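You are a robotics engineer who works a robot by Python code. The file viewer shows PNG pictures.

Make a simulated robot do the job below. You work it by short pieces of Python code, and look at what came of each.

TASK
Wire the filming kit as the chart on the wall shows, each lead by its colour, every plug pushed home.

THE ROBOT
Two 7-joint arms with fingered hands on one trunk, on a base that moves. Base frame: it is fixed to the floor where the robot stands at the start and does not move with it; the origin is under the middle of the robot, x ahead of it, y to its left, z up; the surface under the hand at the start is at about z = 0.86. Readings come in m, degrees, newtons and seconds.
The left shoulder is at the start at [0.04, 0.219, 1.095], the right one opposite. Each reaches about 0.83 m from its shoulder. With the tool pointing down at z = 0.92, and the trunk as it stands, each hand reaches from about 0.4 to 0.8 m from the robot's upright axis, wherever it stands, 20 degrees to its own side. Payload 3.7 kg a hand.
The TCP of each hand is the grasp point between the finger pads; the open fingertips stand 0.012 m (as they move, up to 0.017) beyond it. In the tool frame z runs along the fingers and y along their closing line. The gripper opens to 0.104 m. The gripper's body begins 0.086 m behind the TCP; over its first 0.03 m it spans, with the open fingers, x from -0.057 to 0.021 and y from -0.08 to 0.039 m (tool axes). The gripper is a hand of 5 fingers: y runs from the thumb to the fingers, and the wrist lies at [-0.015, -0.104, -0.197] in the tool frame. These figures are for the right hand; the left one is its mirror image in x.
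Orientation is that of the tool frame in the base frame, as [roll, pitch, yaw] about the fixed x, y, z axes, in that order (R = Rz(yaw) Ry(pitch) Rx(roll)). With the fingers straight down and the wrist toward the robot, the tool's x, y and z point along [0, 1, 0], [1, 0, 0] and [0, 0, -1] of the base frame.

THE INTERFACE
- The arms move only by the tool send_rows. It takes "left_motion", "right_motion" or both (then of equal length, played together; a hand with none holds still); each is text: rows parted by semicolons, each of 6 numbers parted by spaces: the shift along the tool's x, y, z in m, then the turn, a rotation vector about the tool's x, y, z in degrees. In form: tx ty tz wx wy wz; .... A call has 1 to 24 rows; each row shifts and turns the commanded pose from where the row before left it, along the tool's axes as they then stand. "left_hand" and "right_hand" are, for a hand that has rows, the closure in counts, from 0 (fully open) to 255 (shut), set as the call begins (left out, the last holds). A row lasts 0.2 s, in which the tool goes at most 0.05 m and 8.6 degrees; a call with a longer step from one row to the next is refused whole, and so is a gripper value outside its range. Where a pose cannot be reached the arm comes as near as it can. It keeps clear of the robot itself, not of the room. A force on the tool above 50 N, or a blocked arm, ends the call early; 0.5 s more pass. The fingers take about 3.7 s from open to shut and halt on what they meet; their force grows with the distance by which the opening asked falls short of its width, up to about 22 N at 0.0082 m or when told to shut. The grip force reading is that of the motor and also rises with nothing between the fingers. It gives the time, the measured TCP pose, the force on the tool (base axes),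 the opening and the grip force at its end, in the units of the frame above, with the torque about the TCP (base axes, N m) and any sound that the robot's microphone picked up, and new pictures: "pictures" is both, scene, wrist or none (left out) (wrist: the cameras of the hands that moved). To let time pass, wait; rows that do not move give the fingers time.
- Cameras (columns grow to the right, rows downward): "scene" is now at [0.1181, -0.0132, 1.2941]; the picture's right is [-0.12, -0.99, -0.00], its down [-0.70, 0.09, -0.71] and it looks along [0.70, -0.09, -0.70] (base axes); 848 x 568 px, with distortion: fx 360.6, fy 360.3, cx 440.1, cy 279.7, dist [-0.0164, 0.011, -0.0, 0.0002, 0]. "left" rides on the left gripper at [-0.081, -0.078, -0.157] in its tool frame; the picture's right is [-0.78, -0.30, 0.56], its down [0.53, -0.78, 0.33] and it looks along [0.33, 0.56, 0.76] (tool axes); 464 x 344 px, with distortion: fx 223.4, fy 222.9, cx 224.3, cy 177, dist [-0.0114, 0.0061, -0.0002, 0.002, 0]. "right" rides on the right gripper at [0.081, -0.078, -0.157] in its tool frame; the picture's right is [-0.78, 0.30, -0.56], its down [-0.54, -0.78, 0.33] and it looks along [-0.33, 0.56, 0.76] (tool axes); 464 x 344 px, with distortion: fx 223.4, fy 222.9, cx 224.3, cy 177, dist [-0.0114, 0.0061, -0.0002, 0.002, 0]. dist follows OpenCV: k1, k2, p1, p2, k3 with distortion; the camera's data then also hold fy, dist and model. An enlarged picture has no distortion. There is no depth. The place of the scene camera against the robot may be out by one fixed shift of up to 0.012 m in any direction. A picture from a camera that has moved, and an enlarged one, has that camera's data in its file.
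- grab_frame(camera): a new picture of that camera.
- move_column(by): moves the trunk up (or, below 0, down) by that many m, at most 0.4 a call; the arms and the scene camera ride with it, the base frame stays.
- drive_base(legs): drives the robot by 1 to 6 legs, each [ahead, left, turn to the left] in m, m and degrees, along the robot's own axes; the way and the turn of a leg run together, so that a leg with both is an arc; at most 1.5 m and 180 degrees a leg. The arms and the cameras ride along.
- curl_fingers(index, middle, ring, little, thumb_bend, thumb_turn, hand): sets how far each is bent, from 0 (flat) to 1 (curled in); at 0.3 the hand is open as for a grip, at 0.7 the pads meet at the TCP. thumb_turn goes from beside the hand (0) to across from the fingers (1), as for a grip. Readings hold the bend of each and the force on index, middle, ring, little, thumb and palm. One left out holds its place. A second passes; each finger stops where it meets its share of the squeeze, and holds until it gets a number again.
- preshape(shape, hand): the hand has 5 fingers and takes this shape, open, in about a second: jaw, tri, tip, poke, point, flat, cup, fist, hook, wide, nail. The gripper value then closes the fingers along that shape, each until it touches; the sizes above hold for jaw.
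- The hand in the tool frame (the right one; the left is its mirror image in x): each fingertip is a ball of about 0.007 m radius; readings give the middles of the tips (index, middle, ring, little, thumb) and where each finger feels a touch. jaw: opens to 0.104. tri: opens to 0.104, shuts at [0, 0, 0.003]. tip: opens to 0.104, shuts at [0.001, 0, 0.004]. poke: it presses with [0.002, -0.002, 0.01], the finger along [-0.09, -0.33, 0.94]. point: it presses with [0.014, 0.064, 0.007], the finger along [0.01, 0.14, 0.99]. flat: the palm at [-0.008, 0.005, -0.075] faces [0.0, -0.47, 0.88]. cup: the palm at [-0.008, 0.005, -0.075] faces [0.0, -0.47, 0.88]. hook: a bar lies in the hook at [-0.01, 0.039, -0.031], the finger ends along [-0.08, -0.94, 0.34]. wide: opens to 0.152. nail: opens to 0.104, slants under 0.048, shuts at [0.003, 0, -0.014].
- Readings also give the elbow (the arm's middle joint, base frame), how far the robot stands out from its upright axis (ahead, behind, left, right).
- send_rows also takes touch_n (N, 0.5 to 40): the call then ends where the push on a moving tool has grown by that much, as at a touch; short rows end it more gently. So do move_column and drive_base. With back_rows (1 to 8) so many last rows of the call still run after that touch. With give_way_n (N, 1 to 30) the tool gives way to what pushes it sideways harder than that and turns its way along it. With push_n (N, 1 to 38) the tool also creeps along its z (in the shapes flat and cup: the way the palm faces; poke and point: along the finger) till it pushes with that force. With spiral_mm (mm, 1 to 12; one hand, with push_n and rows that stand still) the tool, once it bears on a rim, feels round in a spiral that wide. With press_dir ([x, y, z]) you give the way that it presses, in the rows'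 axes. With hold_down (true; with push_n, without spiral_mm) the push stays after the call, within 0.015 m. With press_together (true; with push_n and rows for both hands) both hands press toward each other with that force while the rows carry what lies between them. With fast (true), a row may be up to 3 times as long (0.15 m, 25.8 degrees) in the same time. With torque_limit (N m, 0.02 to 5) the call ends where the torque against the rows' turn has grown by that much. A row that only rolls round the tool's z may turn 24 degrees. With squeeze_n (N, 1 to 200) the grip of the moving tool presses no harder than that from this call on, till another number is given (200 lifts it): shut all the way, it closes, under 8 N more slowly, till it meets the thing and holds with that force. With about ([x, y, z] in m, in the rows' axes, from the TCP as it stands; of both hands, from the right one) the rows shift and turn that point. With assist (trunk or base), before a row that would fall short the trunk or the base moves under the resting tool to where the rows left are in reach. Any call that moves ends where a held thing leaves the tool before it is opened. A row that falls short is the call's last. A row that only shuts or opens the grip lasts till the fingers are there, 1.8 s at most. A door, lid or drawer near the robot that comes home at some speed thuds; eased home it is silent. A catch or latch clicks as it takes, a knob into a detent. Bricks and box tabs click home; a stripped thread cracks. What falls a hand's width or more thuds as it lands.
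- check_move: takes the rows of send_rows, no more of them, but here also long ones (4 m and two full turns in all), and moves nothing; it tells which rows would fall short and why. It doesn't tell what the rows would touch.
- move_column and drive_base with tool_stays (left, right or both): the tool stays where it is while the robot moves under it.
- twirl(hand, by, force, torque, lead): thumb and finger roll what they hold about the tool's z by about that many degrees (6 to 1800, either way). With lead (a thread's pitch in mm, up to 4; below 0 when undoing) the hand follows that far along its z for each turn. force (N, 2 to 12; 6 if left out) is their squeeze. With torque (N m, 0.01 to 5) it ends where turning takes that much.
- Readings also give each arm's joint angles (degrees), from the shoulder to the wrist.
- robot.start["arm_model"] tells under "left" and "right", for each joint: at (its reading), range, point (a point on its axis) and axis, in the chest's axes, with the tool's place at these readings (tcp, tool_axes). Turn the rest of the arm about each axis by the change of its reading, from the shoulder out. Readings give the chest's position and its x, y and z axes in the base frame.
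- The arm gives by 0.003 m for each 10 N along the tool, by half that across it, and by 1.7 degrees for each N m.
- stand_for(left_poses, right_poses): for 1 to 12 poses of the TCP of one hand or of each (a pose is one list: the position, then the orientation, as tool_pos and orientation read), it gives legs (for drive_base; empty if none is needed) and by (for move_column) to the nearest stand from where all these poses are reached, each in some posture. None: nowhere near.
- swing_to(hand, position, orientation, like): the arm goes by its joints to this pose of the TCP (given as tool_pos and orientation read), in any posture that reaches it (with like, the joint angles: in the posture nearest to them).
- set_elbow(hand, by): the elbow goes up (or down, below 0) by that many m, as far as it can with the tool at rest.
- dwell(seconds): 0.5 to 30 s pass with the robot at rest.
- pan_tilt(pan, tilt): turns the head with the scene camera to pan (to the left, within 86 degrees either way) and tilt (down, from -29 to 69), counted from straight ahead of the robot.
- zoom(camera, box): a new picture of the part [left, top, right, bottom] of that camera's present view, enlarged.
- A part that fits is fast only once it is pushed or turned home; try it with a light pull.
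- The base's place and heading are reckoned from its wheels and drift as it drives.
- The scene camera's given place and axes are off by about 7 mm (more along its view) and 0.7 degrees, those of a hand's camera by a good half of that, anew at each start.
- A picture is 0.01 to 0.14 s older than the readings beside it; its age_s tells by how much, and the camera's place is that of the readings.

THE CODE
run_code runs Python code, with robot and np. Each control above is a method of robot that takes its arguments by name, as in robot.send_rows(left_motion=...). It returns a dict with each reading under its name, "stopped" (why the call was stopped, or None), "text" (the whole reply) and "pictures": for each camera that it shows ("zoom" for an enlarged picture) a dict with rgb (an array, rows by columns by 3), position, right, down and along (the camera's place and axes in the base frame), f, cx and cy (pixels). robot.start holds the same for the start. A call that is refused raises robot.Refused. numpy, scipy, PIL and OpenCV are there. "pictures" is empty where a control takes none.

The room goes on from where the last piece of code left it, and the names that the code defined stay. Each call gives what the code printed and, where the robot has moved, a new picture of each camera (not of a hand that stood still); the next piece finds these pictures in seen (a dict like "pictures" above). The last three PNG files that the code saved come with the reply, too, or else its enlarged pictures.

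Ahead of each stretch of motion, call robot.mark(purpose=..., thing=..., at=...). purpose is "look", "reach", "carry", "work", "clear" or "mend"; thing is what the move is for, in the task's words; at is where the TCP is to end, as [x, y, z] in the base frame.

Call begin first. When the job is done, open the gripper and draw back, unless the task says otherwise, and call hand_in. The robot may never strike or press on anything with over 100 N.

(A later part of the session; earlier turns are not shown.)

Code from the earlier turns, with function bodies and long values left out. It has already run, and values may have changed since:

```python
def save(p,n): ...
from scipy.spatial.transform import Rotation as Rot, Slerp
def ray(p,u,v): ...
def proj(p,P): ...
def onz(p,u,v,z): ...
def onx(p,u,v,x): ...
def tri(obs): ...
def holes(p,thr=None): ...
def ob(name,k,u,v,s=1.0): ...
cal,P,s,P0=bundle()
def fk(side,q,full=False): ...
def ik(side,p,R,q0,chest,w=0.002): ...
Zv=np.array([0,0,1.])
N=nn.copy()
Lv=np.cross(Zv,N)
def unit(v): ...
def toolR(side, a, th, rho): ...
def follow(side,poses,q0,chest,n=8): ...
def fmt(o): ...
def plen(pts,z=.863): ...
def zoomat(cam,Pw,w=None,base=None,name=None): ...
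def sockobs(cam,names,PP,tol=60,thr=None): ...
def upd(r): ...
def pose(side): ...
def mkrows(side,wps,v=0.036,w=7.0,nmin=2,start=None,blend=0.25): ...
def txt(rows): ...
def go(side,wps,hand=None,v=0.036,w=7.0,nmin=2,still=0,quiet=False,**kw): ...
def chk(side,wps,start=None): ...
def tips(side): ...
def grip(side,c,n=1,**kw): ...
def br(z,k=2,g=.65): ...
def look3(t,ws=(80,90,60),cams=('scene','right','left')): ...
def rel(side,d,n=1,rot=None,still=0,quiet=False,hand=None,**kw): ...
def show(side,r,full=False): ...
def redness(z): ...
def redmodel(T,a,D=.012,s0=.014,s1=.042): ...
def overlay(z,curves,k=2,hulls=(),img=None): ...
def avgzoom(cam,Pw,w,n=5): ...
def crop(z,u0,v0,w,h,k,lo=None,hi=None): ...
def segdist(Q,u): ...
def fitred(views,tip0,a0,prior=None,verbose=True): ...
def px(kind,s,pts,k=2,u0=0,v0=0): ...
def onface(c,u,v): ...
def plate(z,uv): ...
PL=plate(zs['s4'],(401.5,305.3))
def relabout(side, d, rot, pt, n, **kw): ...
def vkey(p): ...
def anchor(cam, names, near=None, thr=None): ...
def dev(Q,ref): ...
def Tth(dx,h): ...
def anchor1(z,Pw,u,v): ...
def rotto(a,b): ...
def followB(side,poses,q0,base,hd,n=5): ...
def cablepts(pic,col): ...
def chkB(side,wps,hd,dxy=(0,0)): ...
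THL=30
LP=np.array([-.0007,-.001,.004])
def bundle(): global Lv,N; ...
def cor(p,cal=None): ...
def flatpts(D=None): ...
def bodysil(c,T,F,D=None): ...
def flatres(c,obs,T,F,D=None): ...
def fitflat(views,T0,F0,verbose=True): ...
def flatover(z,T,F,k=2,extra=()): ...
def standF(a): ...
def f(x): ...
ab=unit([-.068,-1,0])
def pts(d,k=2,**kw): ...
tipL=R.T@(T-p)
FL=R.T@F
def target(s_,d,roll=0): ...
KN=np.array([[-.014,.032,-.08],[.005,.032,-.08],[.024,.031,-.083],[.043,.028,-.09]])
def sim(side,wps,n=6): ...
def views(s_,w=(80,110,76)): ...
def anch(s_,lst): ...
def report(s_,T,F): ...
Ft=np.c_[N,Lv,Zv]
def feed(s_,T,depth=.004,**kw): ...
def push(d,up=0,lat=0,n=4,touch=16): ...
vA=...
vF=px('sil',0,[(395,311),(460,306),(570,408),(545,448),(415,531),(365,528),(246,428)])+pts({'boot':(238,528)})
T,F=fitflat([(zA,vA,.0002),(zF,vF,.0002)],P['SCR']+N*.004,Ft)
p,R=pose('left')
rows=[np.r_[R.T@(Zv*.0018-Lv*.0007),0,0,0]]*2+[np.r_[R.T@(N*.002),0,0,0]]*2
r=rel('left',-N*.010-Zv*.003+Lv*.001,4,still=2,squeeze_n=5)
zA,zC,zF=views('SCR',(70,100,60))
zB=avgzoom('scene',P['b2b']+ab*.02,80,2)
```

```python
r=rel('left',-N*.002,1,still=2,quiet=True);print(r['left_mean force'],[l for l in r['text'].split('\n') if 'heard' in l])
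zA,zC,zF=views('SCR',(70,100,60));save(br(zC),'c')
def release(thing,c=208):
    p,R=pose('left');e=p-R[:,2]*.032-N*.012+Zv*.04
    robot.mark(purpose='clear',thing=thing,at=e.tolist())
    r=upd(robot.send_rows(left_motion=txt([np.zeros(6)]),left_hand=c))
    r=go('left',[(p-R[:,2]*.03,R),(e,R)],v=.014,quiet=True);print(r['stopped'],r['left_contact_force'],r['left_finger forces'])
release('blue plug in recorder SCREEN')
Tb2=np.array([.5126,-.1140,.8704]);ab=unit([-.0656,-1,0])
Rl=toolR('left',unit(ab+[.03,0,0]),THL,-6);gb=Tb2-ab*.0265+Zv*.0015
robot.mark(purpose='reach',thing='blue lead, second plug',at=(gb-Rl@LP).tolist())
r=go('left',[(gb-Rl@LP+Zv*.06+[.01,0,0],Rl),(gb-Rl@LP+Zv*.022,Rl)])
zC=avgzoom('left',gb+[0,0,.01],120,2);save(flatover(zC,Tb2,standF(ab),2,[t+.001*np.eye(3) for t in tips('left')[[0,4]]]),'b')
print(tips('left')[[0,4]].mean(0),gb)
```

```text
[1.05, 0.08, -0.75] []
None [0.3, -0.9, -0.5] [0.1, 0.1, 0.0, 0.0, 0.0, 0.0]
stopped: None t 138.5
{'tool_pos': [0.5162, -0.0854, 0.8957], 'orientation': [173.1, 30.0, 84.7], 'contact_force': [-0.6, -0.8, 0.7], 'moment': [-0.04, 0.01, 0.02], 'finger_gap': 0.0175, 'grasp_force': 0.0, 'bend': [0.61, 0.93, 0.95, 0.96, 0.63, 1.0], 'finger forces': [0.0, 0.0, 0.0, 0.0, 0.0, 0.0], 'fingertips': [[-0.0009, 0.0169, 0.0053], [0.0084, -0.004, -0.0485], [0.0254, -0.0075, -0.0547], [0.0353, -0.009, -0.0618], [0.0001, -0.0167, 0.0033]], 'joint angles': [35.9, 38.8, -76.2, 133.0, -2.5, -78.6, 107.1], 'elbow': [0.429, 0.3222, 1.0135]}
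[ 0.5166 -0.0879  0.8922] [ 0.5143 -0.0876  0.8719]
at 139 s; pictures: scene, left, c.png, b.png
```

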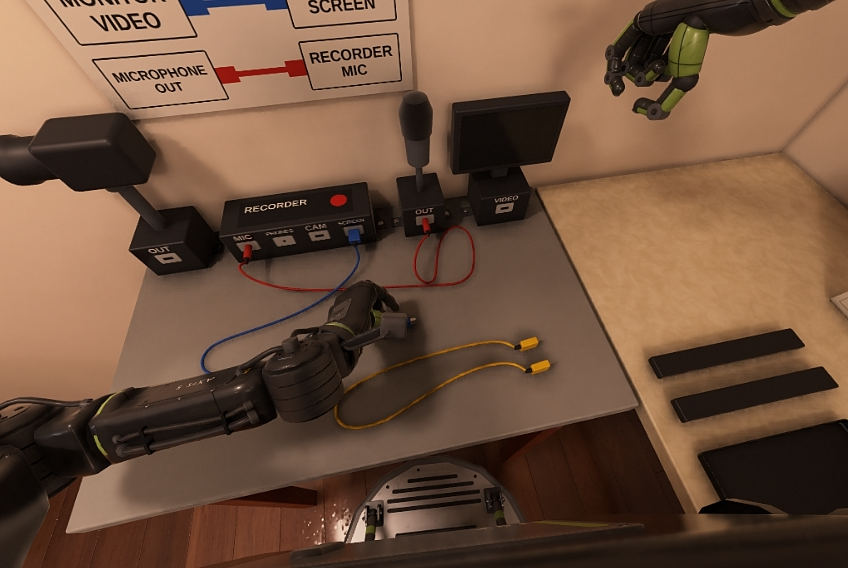

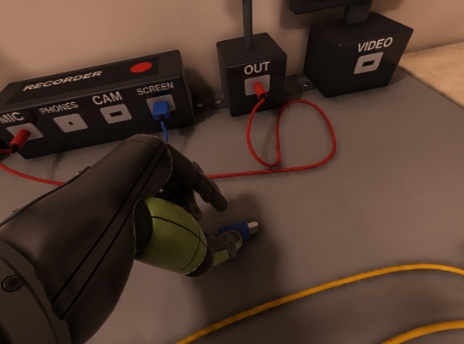

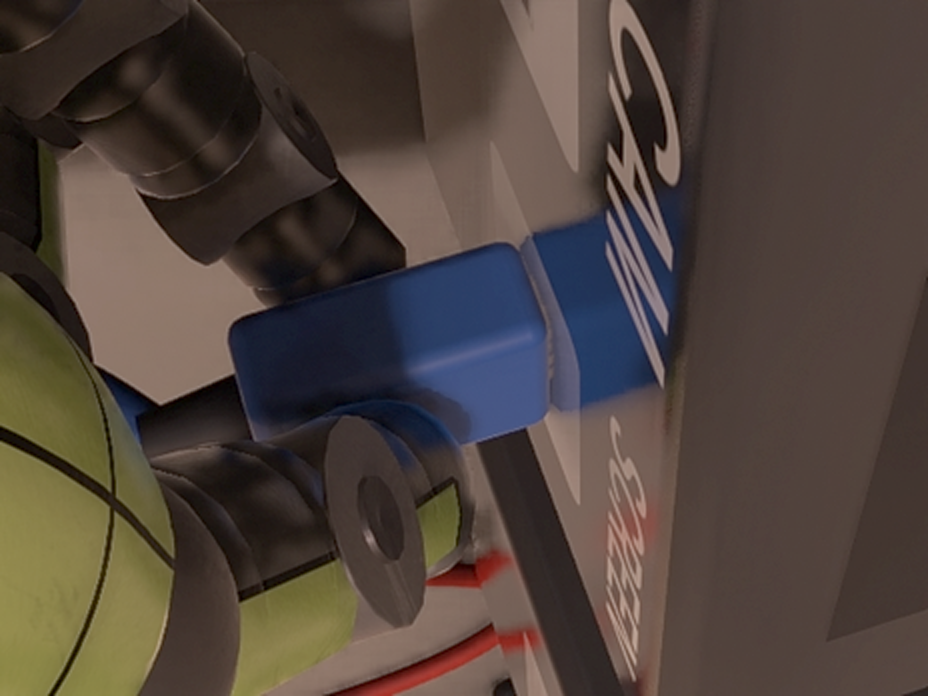

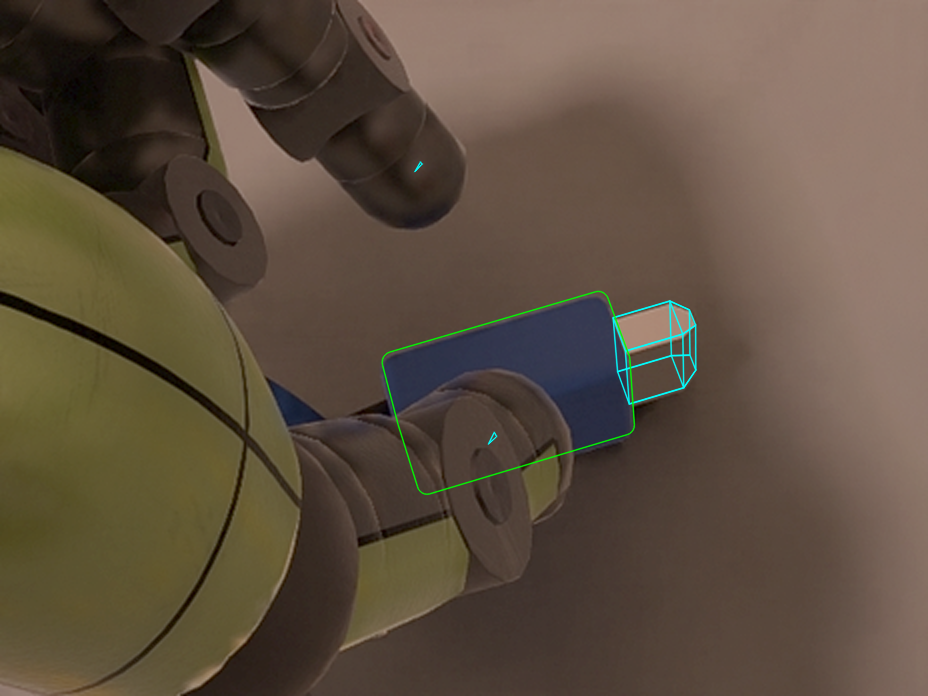

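```python
def pickflat(dxy,dz,thing,s_):
    p,R=pose('left');rows=[np.r_[R.T@np.r_[np.array(dxy)*(i==0),dz/5],0,0,0] for i in range(5)]
    r=upd(robot.send_rows(left_motion=txt(rows),touch_n=2.5));print(r['stopped'],r['left_finger forces'],tips('left')[[0,4]].mean(0))
    if r['stopped']: return r
    r=grip('left',255,n=2,squeeze_n=12)
    robot.mark(purpose='carry',thing=thing,at=(P[s_]-N*.02).tolist())
    p,R=pose('left')
    return go('left',[(p+[.004,0,.04],R)],v=.015)
r=pickflat([-.0012,0],-.0212,'blue lead, plug to monitor VIDEO','VID')
p,R=pose('left')
zC=avgzoom('left',p+R@LP+ab*.006,78,4);save(br(zC),'b')
pt,Rt=target('VID',-.02)
wps=[(np.array([.55,-.22,.965]),Slerp([0,1],Rot.from_matrix([R,Rt]))(.45).as_matrix()),(pt-N*.02+Zv*.03,Rt),(pt,Rt)]
chk('left',wps+[target('VID',.015)]);sim('left',wps+[target('VID',.015)])
```

```text
None [0.0, 0.0, 0.0, 0.1, 0.7, 0.0] [ 0.5157 -0.0896  0.871 ]
stopped: None t 141.4
{'tool_pos': [0.5151, -0.0872, 0.8748], 'orientation': [173.1, 30.0, 84.7], 'contact_force': [-0.7, 0.1, -0.1], 'mean force': [0.24, 0.09, 0.26], 'moment': [0.02, -0.01, -0.02], 'finger_gap': 0.0002, 'grasp_force': 12.2, 'bend': [0.65, 0.98, 1.0, 1.0, 0.69, 1.0], 'finger forces': [13.2, 0.1, 0.0, 0.1, 13.1, 0.0], 'fingertips': [[-0.0015, 0.0094, 0.0049], [0.0089, -0.0041, -0.0551], [0.0244, -0.0069, -0.0625], [0.0362, -0.0083, -0.0687], [0.0017, -0.011, 0.0026]], 'touch': [[-0.0006, 0.0052, 0.0046], None, None, None, [0.0018, -0.0061, 0.004]], 'joint angles': [34.6, 38.8, -78.2, 130.4, -5.5, -75.9, 108.8], 'elbow': [0.423, 0.3209, 1.0079]}
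stopped: None t 142.9
{'tool_pos': [0.5186, -0.0875, 0.9152], 'orientation': [173.1, 30.0, 84.7], 'contact_force': [0.9, -0.3, -0.3], 'moment': [0.02, 0.01, 0.04], 'finger_gap': 0.0002, 'grasp_force': 11.9, 'bend': [0.65, 1.0, 1.0, 1.0, 0.69, 1.0], 'finger forces': [13.1, 0.1, 0.0, 0.0, 13.0, 0.0], 'fingertips': [[-0.0015, 0.0094, 0.0049], [0.0087, -0.0029, -0.058], [0.0247, -0.0052, -0.065], [0.0369, -0.0048, -0.0712], [0.0001, -0.0106, 0.0031]], 'touch': [[-0.001, 0.0048, 0.0048], None, None, None, [0.0005, -0.0052, 0.0044]], 'joint angles': [38.9, 38.7, -75.5, 135.0, 0.9, -81.3, 106.8], 'elbow': [0.4415, 0.3164, 1.02]}
every row is in reach
left fingertips at the last pose, as now bent (base frame): [[0.657, -0.341, 0.896], [0.625, -0.287, 0.914], [0.608, -0.287, 0.917], [0.595, -0.285, 0.918], [0.656, -0.341, 0.916]]
[37, 10, -55, 115, 18, -89, 135] e0.0 r0.0 w0.0 elb[0.44 0.17 0.98]
[25, -16, -33, 86, 16, -70, 164] e0.0 r0.0 w0.0 elb[0.35 0.05 0.95]
[26, -16, -31, 78, 17, -64, 160] e0.0 r0.0 w0.0 elb[0.36 0.05 0.96]
[32, -17, -28, 69, 21, -61, 156] e0.0 r0.0 w0.0 elb[0.38 0.04 0.97]
at 143 s; pictures: scene, left, b.png
```

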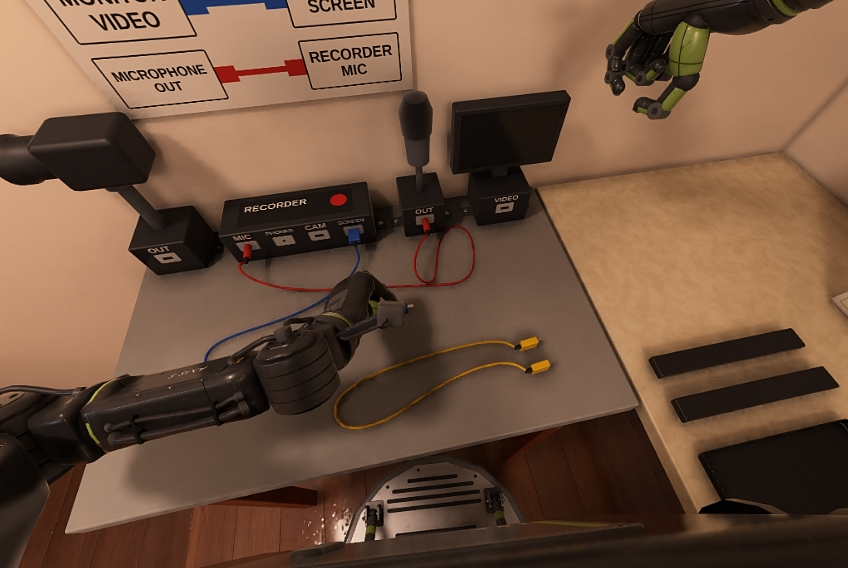

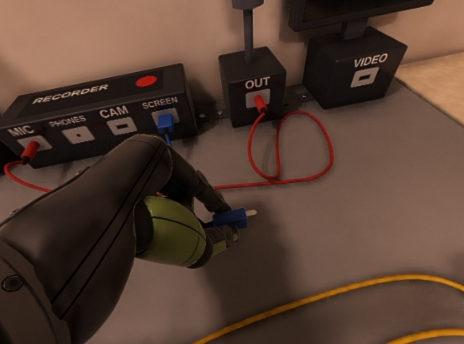

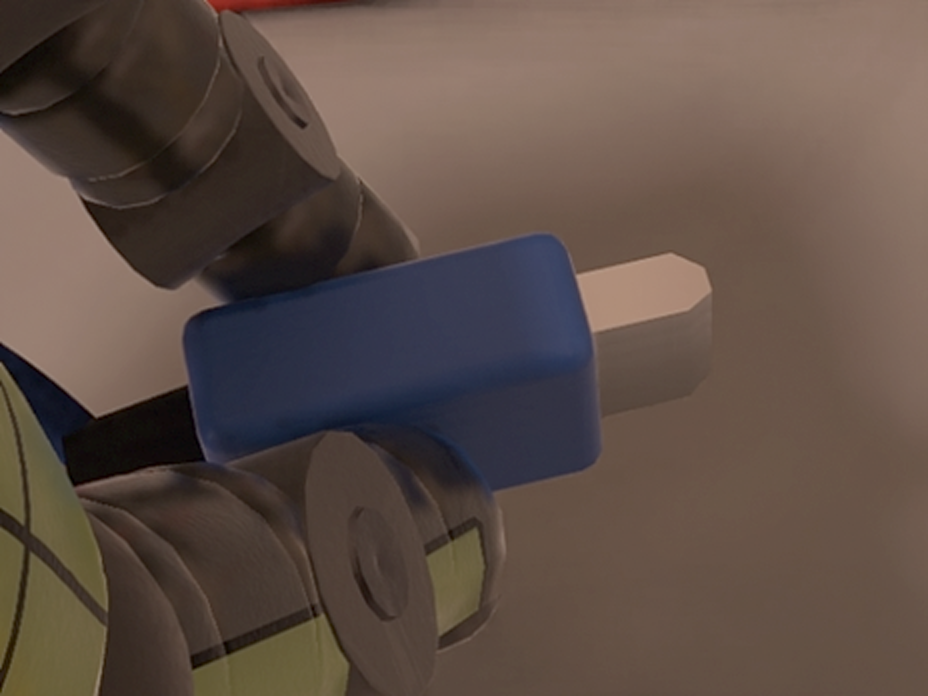

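```python
vC=px('sil',0,[(215,304),(370,269),(525,234),(566,254),(588,320),(601,420),(585,470),(505,488),(200,445),(184,345)])+pts({'t+-':(705,268),'t++':(712,290),'c+-':(670,252),'c++':(688,310),'c-+':(688,395),'t-+':(710,374),'boot':(66,470)})+px('edge',('c++','r++'),[(596,332)])+px('edge',('c+-','r+-'),[(580,273)])+px('edge',('c-+','r-+'),[(606,415)])
def inhand(z,v):
    global tipL,FL
    p,R=pose('left');T,F=fitflat([(z,v,.0001)],p+R@tipL,R@FL,False);c=cor(z)['position'];mid=tips('left')[[0,4]].mean(0)
    d=unit(T-c);lam=((mid-T)@F[:,2])/(d@F[:,2]);print('depth fix by fingers',lam);T=T+d*np.clip(lam*.5,-.003,.003)
    tipL=R.T@(T-p);FL=R.T@F;print(tipL,'\n',FL)
inhand(zC,vC)
pt,Rt=target('VID',.009);print([dev(pt+Rt@k,'VID') for k in KN],'cam',dev(pt+Rt@[-.081,-.078,-.157],'VID'))
pt,Rt=target('VID',-.015)
wps=[(np.array([.55,-.22,.965]),Slerp([0,1],Rot.from_matrix([R,Rt]))(.45).as_matrix()),(pt-N*.02+Zv*.03,Rt),(pt,Rt)]
chk('left',wps+[target('VID',.015)])
r=go('left',wps[:2],v=.03,w=6.5)
if r['left_elbow'][2]>.955 and not r['stopped']:
    r=go('left',wps[2:],v=.012,touch_n=4)
p,R=pose('left')
zA,zC,zF=views('VID',(70,110,60));save(br(zA,1),'a');save(br(zC),'b');save(br(zF),'c')
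```

```text
depth fix by fingers 0.002666714095588059
[-0.0204 -0.0035  0.0162] 
 [[-0.8656 -0.4971  0.0601]
 [-0.098   0.0505 -0.9939]
 [ 0.491  -0.8662 -0.0925]]
[array([-47.3,  82. , -26. ]), array([-63.7,  72.5, -24.9]), array([-81.6,  65.6, -22.5]), array([-101.2,   62.1,  -17.7])] cam [-16.3 176.4  86.4]
every row is in reach
left fingertips at the last pose, as now bent (base frame): [[0.657, -0.341, 0.894], [0.627, -0.287, 0.913], [0.609, -0.286, 0.916], [0.596, -0.285, 0.917], [0.658, -0.341, 0.914]]
stopped: None t 148.2
{'tool_pos': [0.6071, -0.3282, 0.935], 'orientation': [-95.3, -3.1, -158.5], 'contact_force': [0.0, 0.2, -0.6], 'moment': [0.02, 0.01, 0.01], 'finger_gap': 0.0002, 'grasp_force': 11.8, 'bend': [0.65, 1.0, 1.0, 1.0, 0.68, 1.0], 'finger forces': [13.0, 0.1, 0.0, 0.0, 12.9, 0.0], 'fingertips': [[-0.0015, 0.0094, 0.0049], [0.0087, -0.0029, -0.058], [0.0249, -0.0039, -0.0644], [0.0369, -0.0048, -0.0712], [-0.0017, -0.0111, 0.0033]], 'touch': [[-0.0019, 0.0053, 0.0058], None, None, None, [-0.0007, -0.0059, 0.0036]], 'joint angles': [30.8, -8.7, -40.3, 85.3, 24.0, -66.8, 172.8], 'elbow': [0.386, 0.0789, 0.9591]}
stopped: None t 150.2
{'tool_pos': [0.6241, -0.3357, 0.9038], 'orientation': [-95.3, -3.1, -158.5], 'contact_force': [-0.4, -0.5, -0.1], 'moment': [-0.03, -0.01, 0.01], 'finger_gap': 0.0006, 'grasp_force': 12.2, 'bend': [0.66, 1.0, 1.0, 1.0, 0.68, 1.0], 'finger forces': [13.1, 0.0, 0.0, 0.0, 13.0, 0.1], 'fingertips': [[-0.0011, 0.0085, 0.0051], [0.0087, -0.0029, -0.058], [0.0249, -0.0039, -0.0644], [0.0369, -0.0048, -0.0712], [-0.0005, -0.0119, 0.0029]], 'touch': [[-0.0014, 0.0044, 0.0051], None, None, None, [-0.0014, -0.0063, 0.0044]], 'joint angles': [34.2, -6.3, -44.4, 77.0, 28.5, -58.4, 173.0], 'elbow': [0.4037, 0.0855, 0.9688]}
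at 150 s; pictures: scene, left, a.png, b.png, c.png
```

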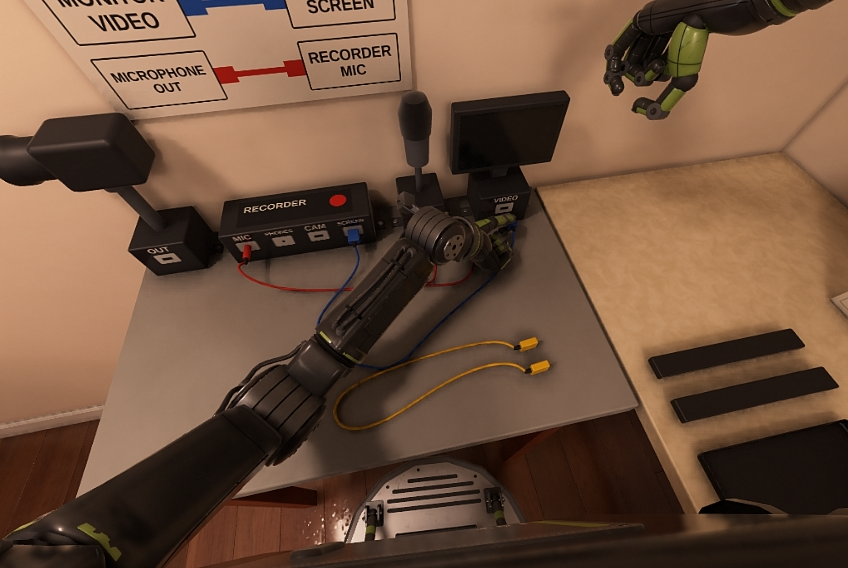

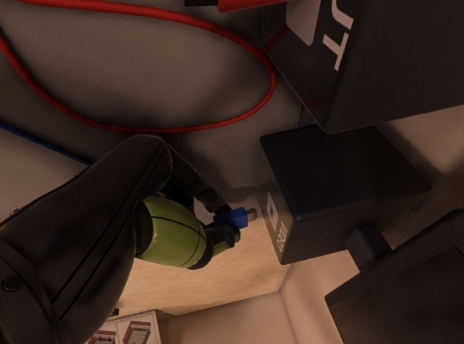

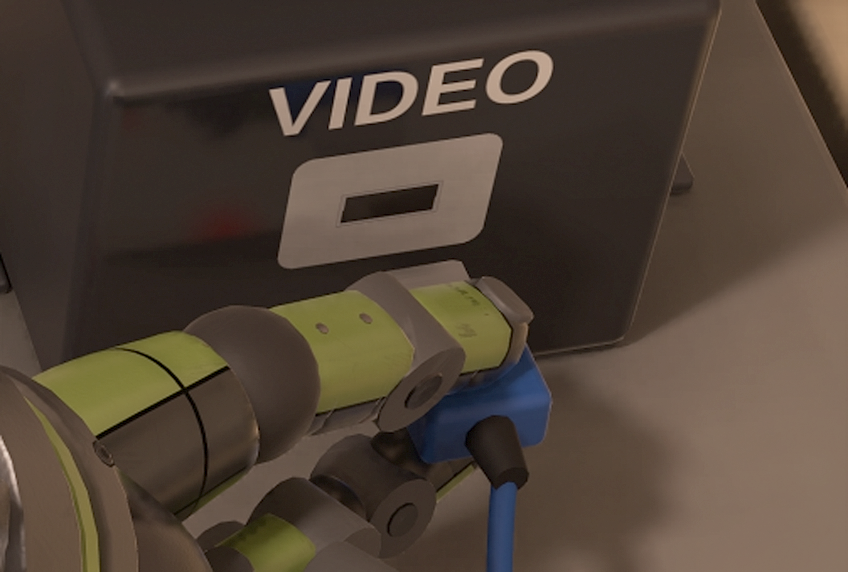

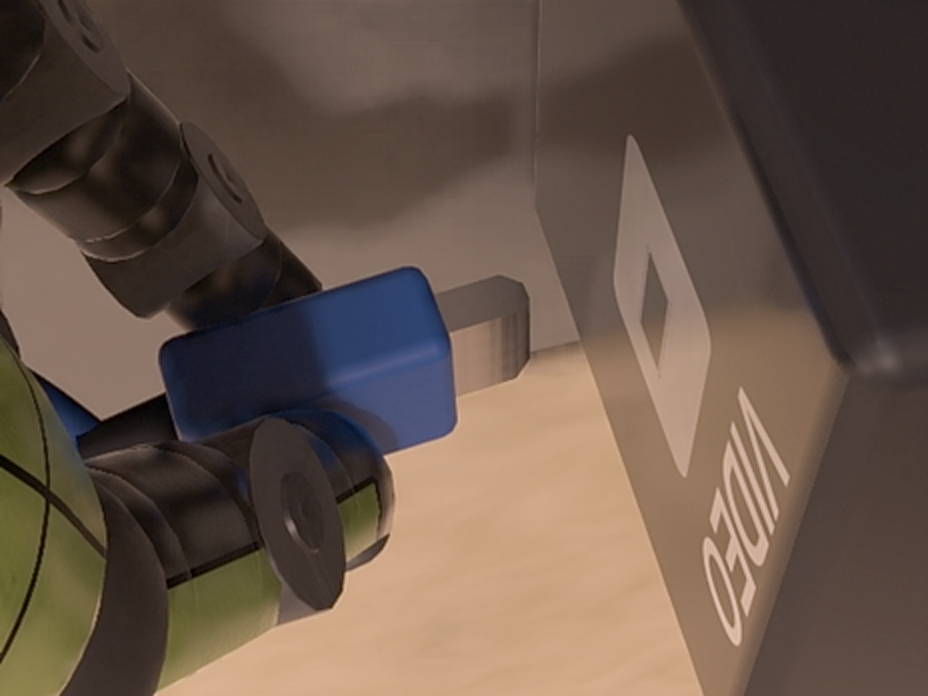

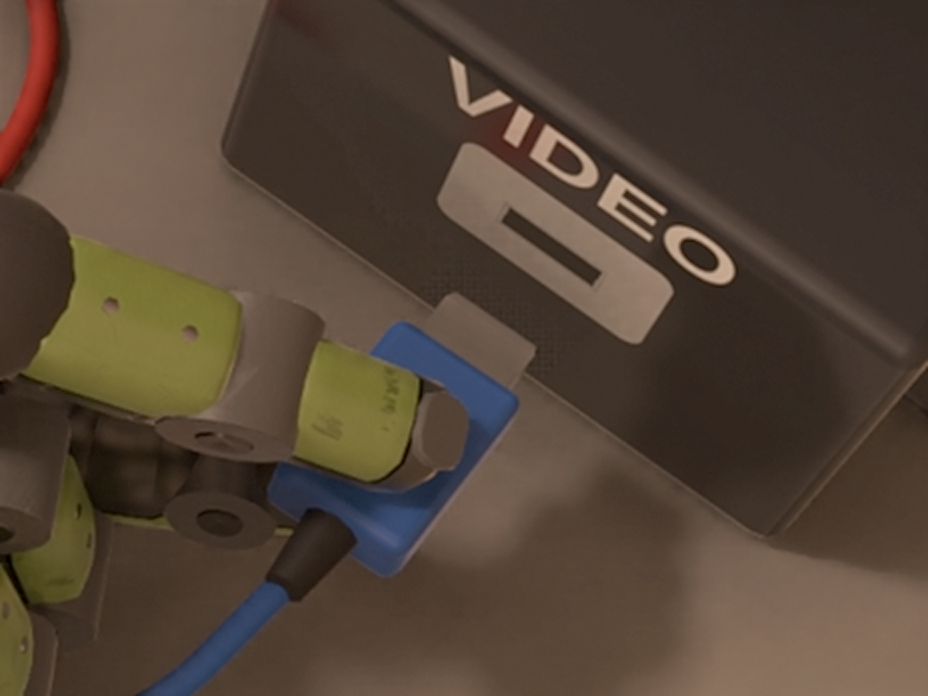

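```python
anch('VID',[(zA,(389.5,203),1),(zC,(655,310),2),(zF,(552,246),2)])
vA=pts({'t-+':(458,260),'boot':(509,477)},1)+px('edge',('t++','t-+'),[(400,269)],1)+px('sil',0,[(535,367),(550,415),(530,446),(440,461),(412,440)],1)
vC=px('sil',0,[(185,335),(300,297),(395,268),(432,289),(450,340),(457,405),(440,437),(395,453),(161,375),(175,430)])+pts({'t+-':(522,284),'t++':(529,300),'c+-':(498,275),'c++':(516,315),'c-+':(517,378),'t-+':(531,358)})+px('edge',('c+-','r+-'),[(440,293)])+px('edge',('c-+','r-+'),[(460,396)])
vF=px('sil',0,[(380,343),(430,337),(500,384),(505,430),(420,544),(370,568),(280,512),(274,474)])+pts({'t++':(457,292),'c++':(443,298),'t-+':(536,346),'boot':(284,588)})+px('edge',('c-+','r-+'),[(516,384)])
T,F=fitflat([(zA,vA,.0002),(zC,vC,.0002),(zF,vF,.0002)],p+R@tipL,R@FL);rv=report('VID',T,F)
tipL=R.T@(T-p);FL=R.T@F
if np.abs(rv).max()<8:
    r=relabout('left',P['VID']-N*.003-T,rv,T,5,squeeze_n=21)
    zA,zC,zF=views('VID',(70,100,60));save(br(zA,1),'a');save(br(zC),'b');save(br(zF),'c')
```

```text
shift [0.5483 0.2456 0.3191]
shift [ 2.0784 -0.014   0.357 ]
shift [ 1.3615 -0.2098  0.6378]
res [-0.2  0.4 -0.3 -8.6  0.6  0.7  1.  -0.1 -2.7  0.1  0.9 -0.1  0.4  1.   0.2  0.6 -1.6  0.2  0.6  0.2 -0.4  0.6 -0.1  1.   1.   1.5 -0.1  0.8  0.1  1.6  0.2
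  0.1 -1.  -0.8 -0.9  0.6 -0.8  0.1 -0.2 -0.1 -0.7 -0.5 -0.2 -1.   0.2  0.4 -1.3  0.  -0.   1.8 -0.6  1.4  1.9  1.3 -0.2 -2.1 -0.5  0.1 -0.4 -1.6] sd mm [0.2 0.2 0.2] deg [0.6 0.3 0.3] shifts [-0.   0.1 -0.1  0.2  0.   0.1 -0.1 -0.1 -0. ]
tip [-13.1  -0.2  -2.1] roll,pitch(down),yaw [-1.1  3.8  0.4]
stopped: None t 151.6
{'tool_pos': [0.6347, -0.3366, 0.9028], 'orientation': [-94.3, 0.3, -159.2], 'contact_force': [0.4, 0.2, -0.3], 'moment': [0.02, -0.02, -0.03], 'finger_gap': 0.0, 'grasp_force': 21.1, 'bend': [0.66, 1.0, 1.0, 1.0, 0.68, 1.0], 'finger forces': [22.1, 0.0, 0.0, 0.1, 21.9, 0.0], 'fingertips': [[-0.0011, 0.0085, 0.0051], [0.0087, -0.0029, -0.058], [0.0249, -0.0039, -0.0644], [0.0369, -0.0048, -0.0712], [-0.0004, -0.0109, 0.0031]], 'touch': [[-0.001, 0.0037, 0.0047], None, None, None, [-0.0002, -0.0079, 0.0039]], 'joint angles': [35.8, -5.7, -46.2, 75.2, 27.9, -55.5, 172.1], 'elbow': [0.4134, 0.0919, 0.9711]}
at 152 s; pictures: scene, left, a.png, b.png, c.png
```

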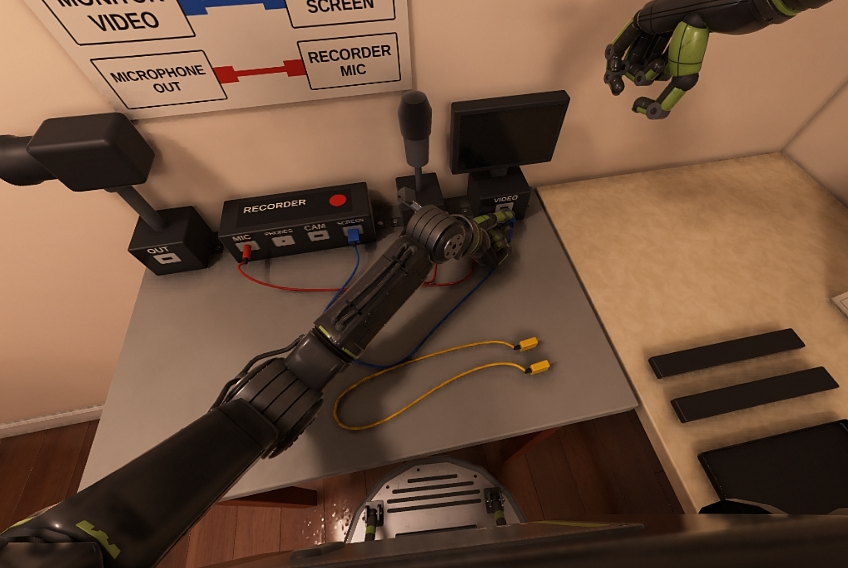

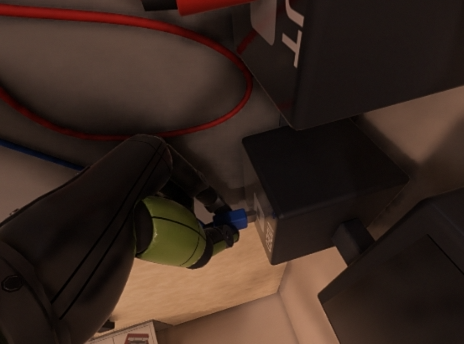

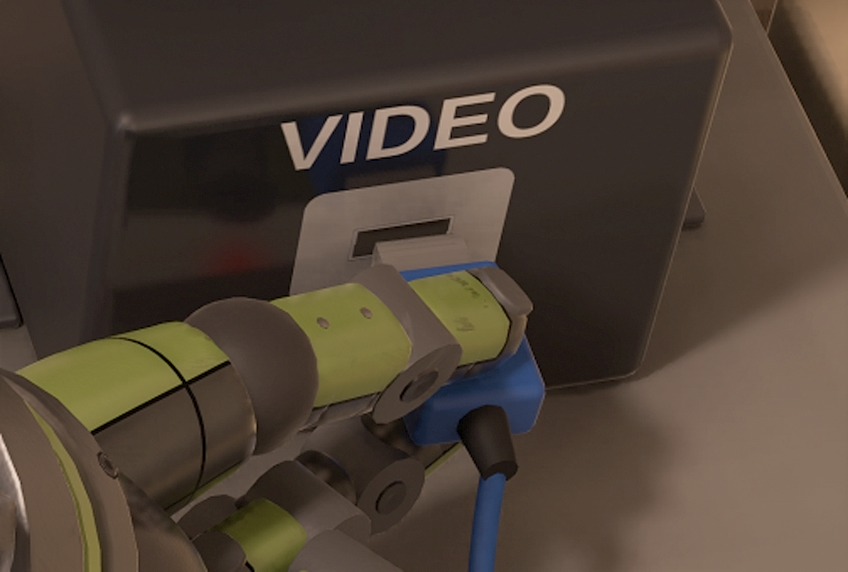

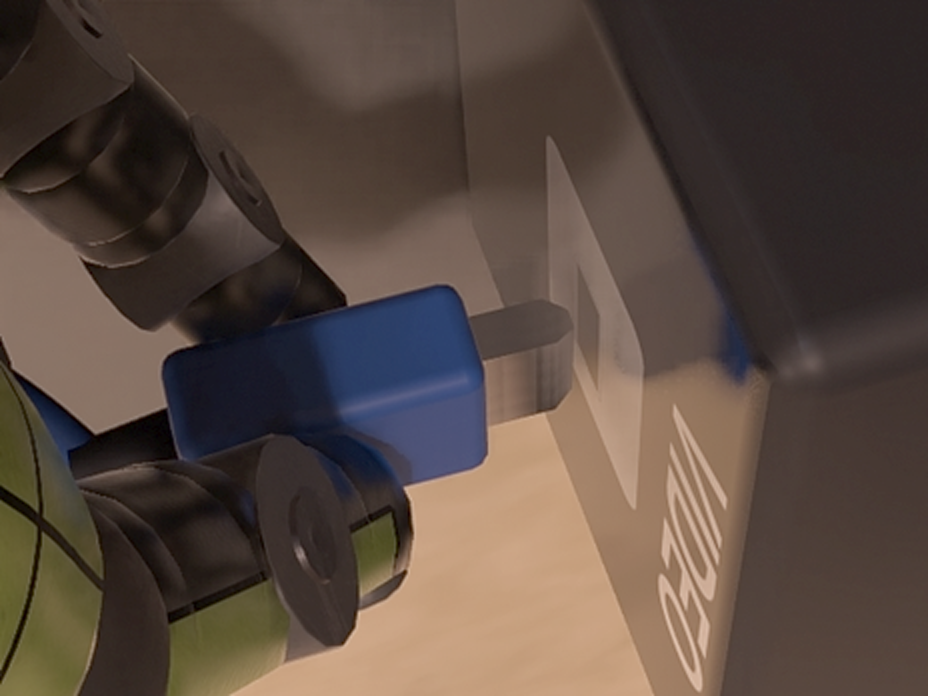

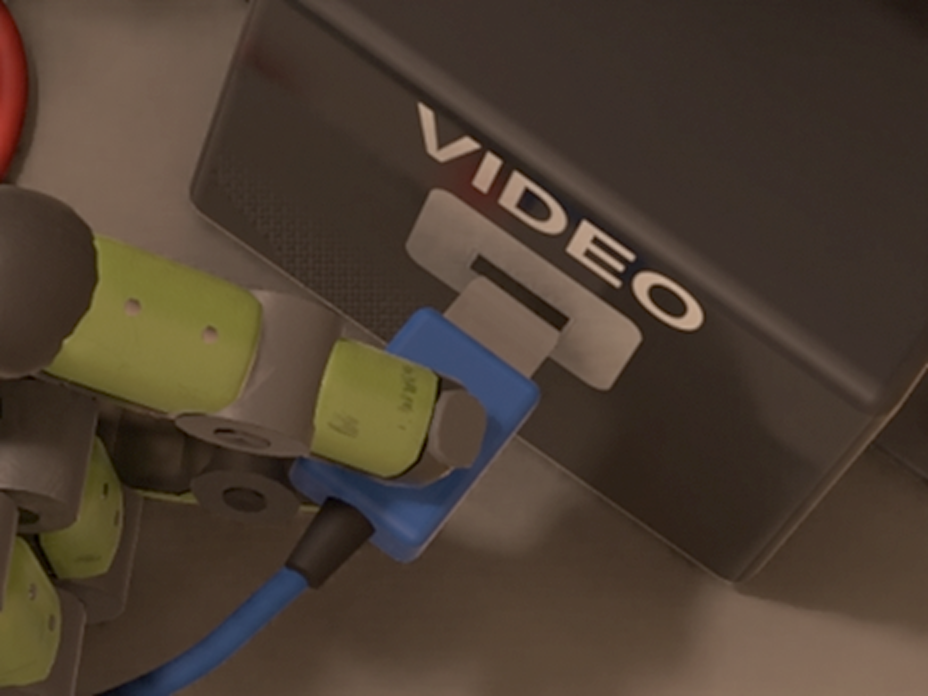

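```python
anch('VID',[(zA,(401,238),1),(zC,(589.5,327),2),(zF,(520,292),2)])
vA=pts({'boot':(499,468)},1)+px('edge',('t++','t-+'),[(390,241),(445,234)],1)+px('edge',('c-+','r-+'),[],1)+px('sil',0,[(440,267),(534,360),(543,402),(522,433),(435,445),(406,425)],1)
vC=px('sil',0,[(190,346),(310,316),(425,286),(466,312),(482,365),(488,435),(470,470),(420,481),(164,385),(177,450)])+pts({'t+-':(566,309),'t++':(574,327),'c+-':(541,299),'c++':(556,343),'c-+':(555,408),'t-+':(573,388)})+px('edge',('c+-','r+-'),[(474,317)])+px('edge',('c-+','r-+'),[(492,424)])
vF=px('sil',0,[(400,334),(455,323),(520,372),(526,418),(437,532),(388,553),(301,496),(296,462)])+pts({'t++':(482,276),'c++':(470,282),'t-+':(559,332),'boot':(302,574)})+px('edge',('c-+','r-+'),[(537,372)])
p,R=pose('left');T,F=fitflat([(zA,vA,.0002),(zC,vC,.0002),(zF,vF,.0002)],P['VID']-N*.003,Ft);rv=report('VID',T,F)
robot.mark(purpose='work',thing='blue plug into monitor VIDEO',at=(p+N*.013).tolist())
if np.abs(dev(T,'VID')[1:]).max()<2: r=feed('VID',T,touch_n=4)
zA,zC,zF=views('VID',(70,100,60));save(br(zA,1),'a');save(br(zC),'b');save(br(zF),'c')
```

```text
shift [0.5765 0.043  0.4588]
shift [ 2.2507 -0.0916  0.3404]
shift [ 1.1879 -0.2071  0.5566]
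res [ 0.3  0.4  0.   0.6  1.6 -0.6 -0.7 -0.1 -0.4  0.1  0.6  1.1 -0.2  0.3 -0.1  0.1 -0.4 -0.3  0.5 -0.  -0.1  0.1  0.7 -0.  -0.4 -0.   0.4  0.8 -0.2  2.   0.1
 -0.4 -0.  -0.3  0.3  0.5 -0.2 -0.5 -1.1  0.5 -0.6 -0.3 -0.1 -0.5  1.1  0.4 -0.2 -0.2  0.5  2.7 -0.2  1.7  1.7  0.5  0.  -1.9 -0.8  0.7  0.2 -1.3] sd mm [0.2 0.2 0.2] deg [0.5 0.3 0.3] shifts [ 0.1  0.1  0.   0.1 -0.   0.  -0.1 -0.1 -0. ]
tip [-2.3 -1.1  1. ] roll,pitch(down),yaw [ 2.  -2.8 -0.1]
stopped: None t 152.8
{'tool_pos': [0.6397, -0.336, 0.9023], 'orientation': [-94.5, 0.2, -159.2], 'contact_force': [-2.8, 0.7, -0.4], 'moment': [0.02, 0.01, -0.01], 'finger_gap': 0.0, 'grasp_force': 21.0, 'bend': [0.66, 1.0, 1.0, 1.0, 0.68, 1.0], 'finger forces': [22.6, 0.1, 0.0, 0.0, 21.7, 0.0], 'fingertips': [[-0.0011, 0.0085, 0.0051], [0.0087, -0.0029, -0.058], [0.0249, -0.0039, -0.0644], [0.0369, -0.0048, -0.0712], [0.0006, -0.0116, 0.0022]], 'touch': [[-0.001, 0.0042, 0.0045], None, None, None, [0.0014, -0.0059, 0.0025]], 'joint angles': [37.1, -5.0, -47.1, 73.9, 29.6, -54.5, 172.3], 'elbow': [0.4177, 0.092, 0.9753]}
at 153 s; pictures: scene, left, a.png, b.png, c.png
```

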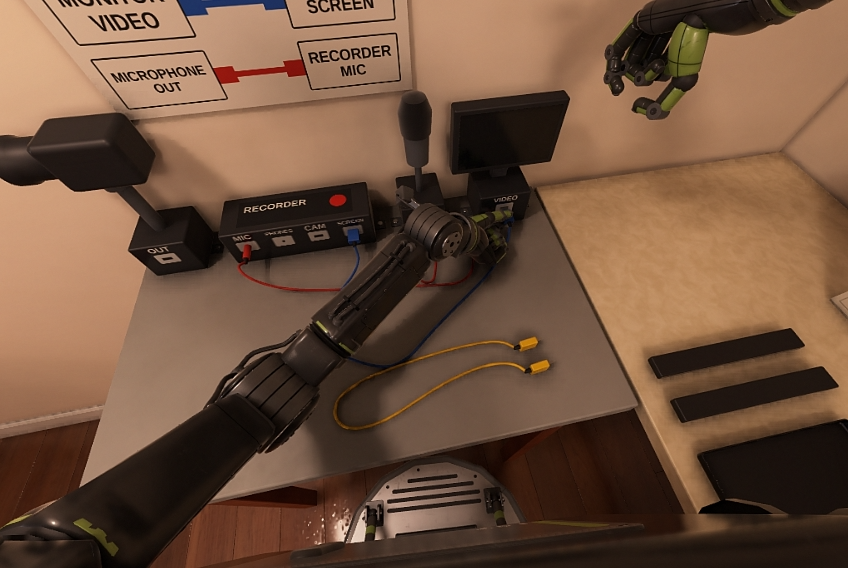

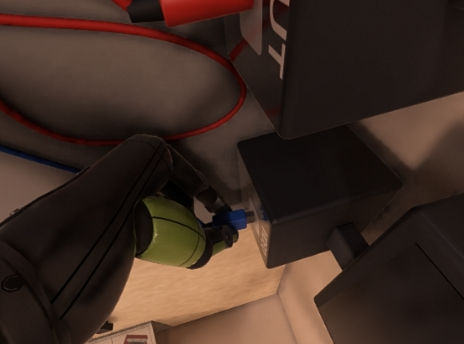

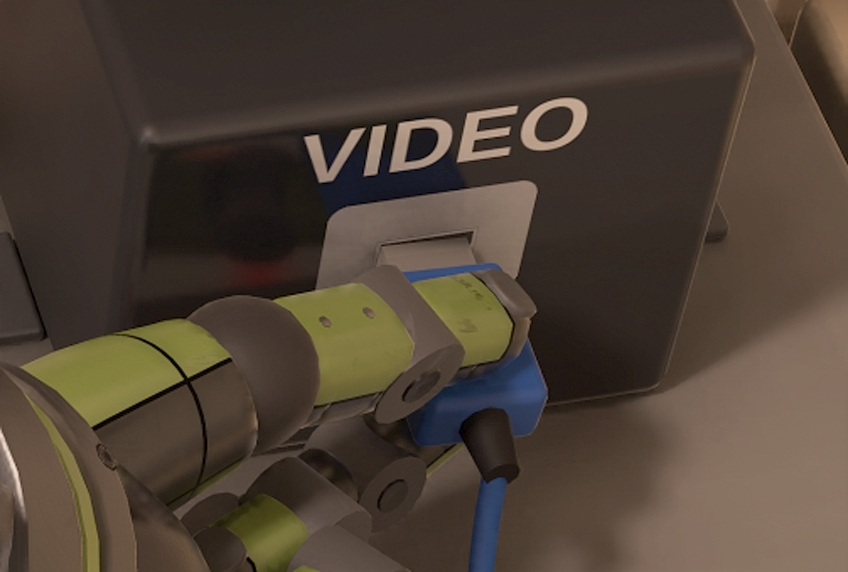

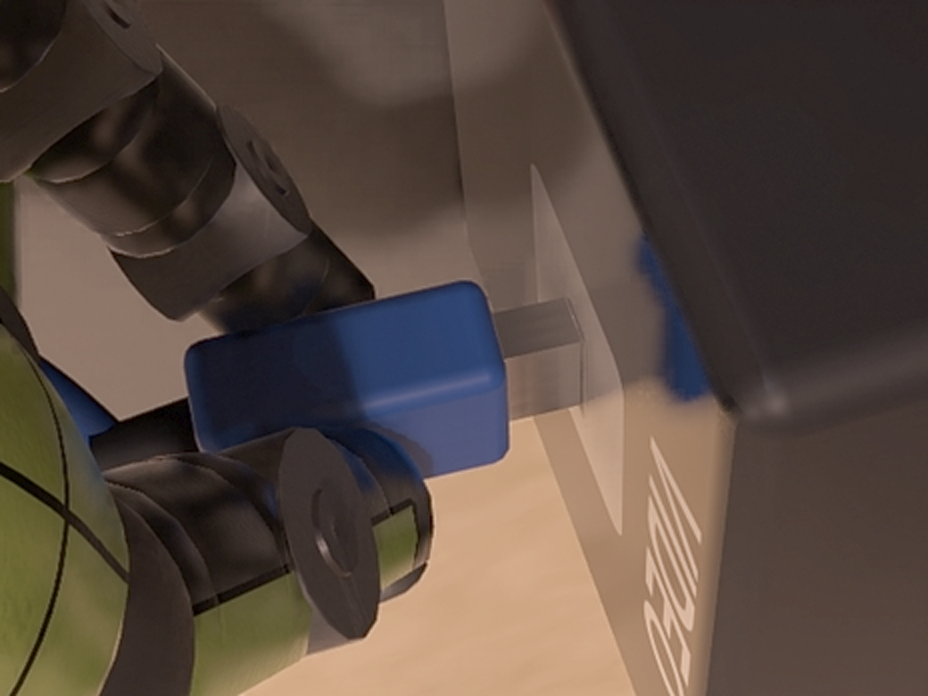

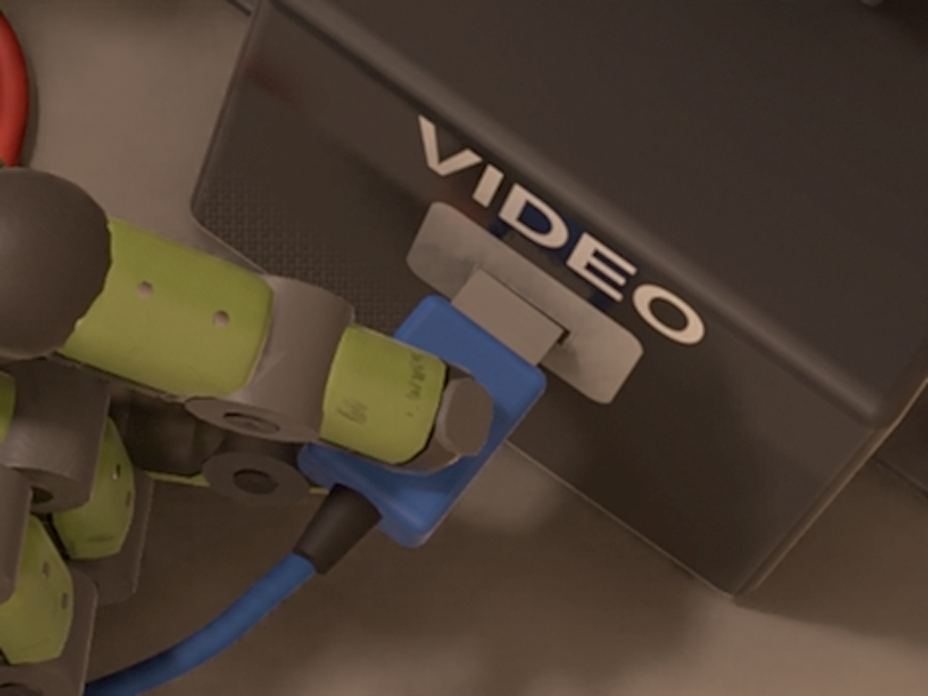

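```python
def push(d,up0,up1,lat0=0,lat1=-.0012,touch=17):
    p,R=pose('left');rows=[np.r_[R.T@(N*.001+Zv*up0+Lv*lat0),0,0,0]]+[np.r_[R.T@(N*(d-.001)+Zv*up1+Lv*lat1)/4,0,0,0]]*4
    r=upd(robot.send_rows(left_motion=txt(rows),touch_n=touch));show('left',r);return r
r=push(.016,.002,.002)
zA,zC,zF=views('VID',(70,100,60));save(br(zA,1),'a');save(br(zC),'b');save(br(zF),'c')
```

```text
stopped: None t 154.3
{'tool_pos': [0.6489, -0.3384, 0.9057], 'orientation': [-95.0, 0.0, -159.6], 'contact_force': [-16.7, 6.1, -2.8], 'moment': [0.05, 0.11, -0.04], 'finger_gap': 0.0, 'grasp_force': 20.9, 'bend': [0.65, 1.0, 1.0, 1.0, 0.68, 1.0], 'finger forces': [23.6, 0.0, 0.0, 0.0, 21.3, 0.1], 'fingertips': [[-0.0014, 0.0092, 0.0057], [0.0087, -0.0029, -0.058], [0.0249, -0.0039, -0.0644], [0.0369, -0.0048, -0.0712], [0.0021, -0.0098, 0.0032]], 'touch': [[-0.001, 0.006, 0.0051], None, None, None, [0.0017, -0.005, 0.0028]], 'joint angles': [41.0, -4.2, -49.8, 70.5, 33.9, -53.0, 172.7], 'elbow': [0.4317, 0.0932, 0.9894]}
['heard: snap']
at 154 s; pictures: scene, left, a.png, b.png, c.png
```

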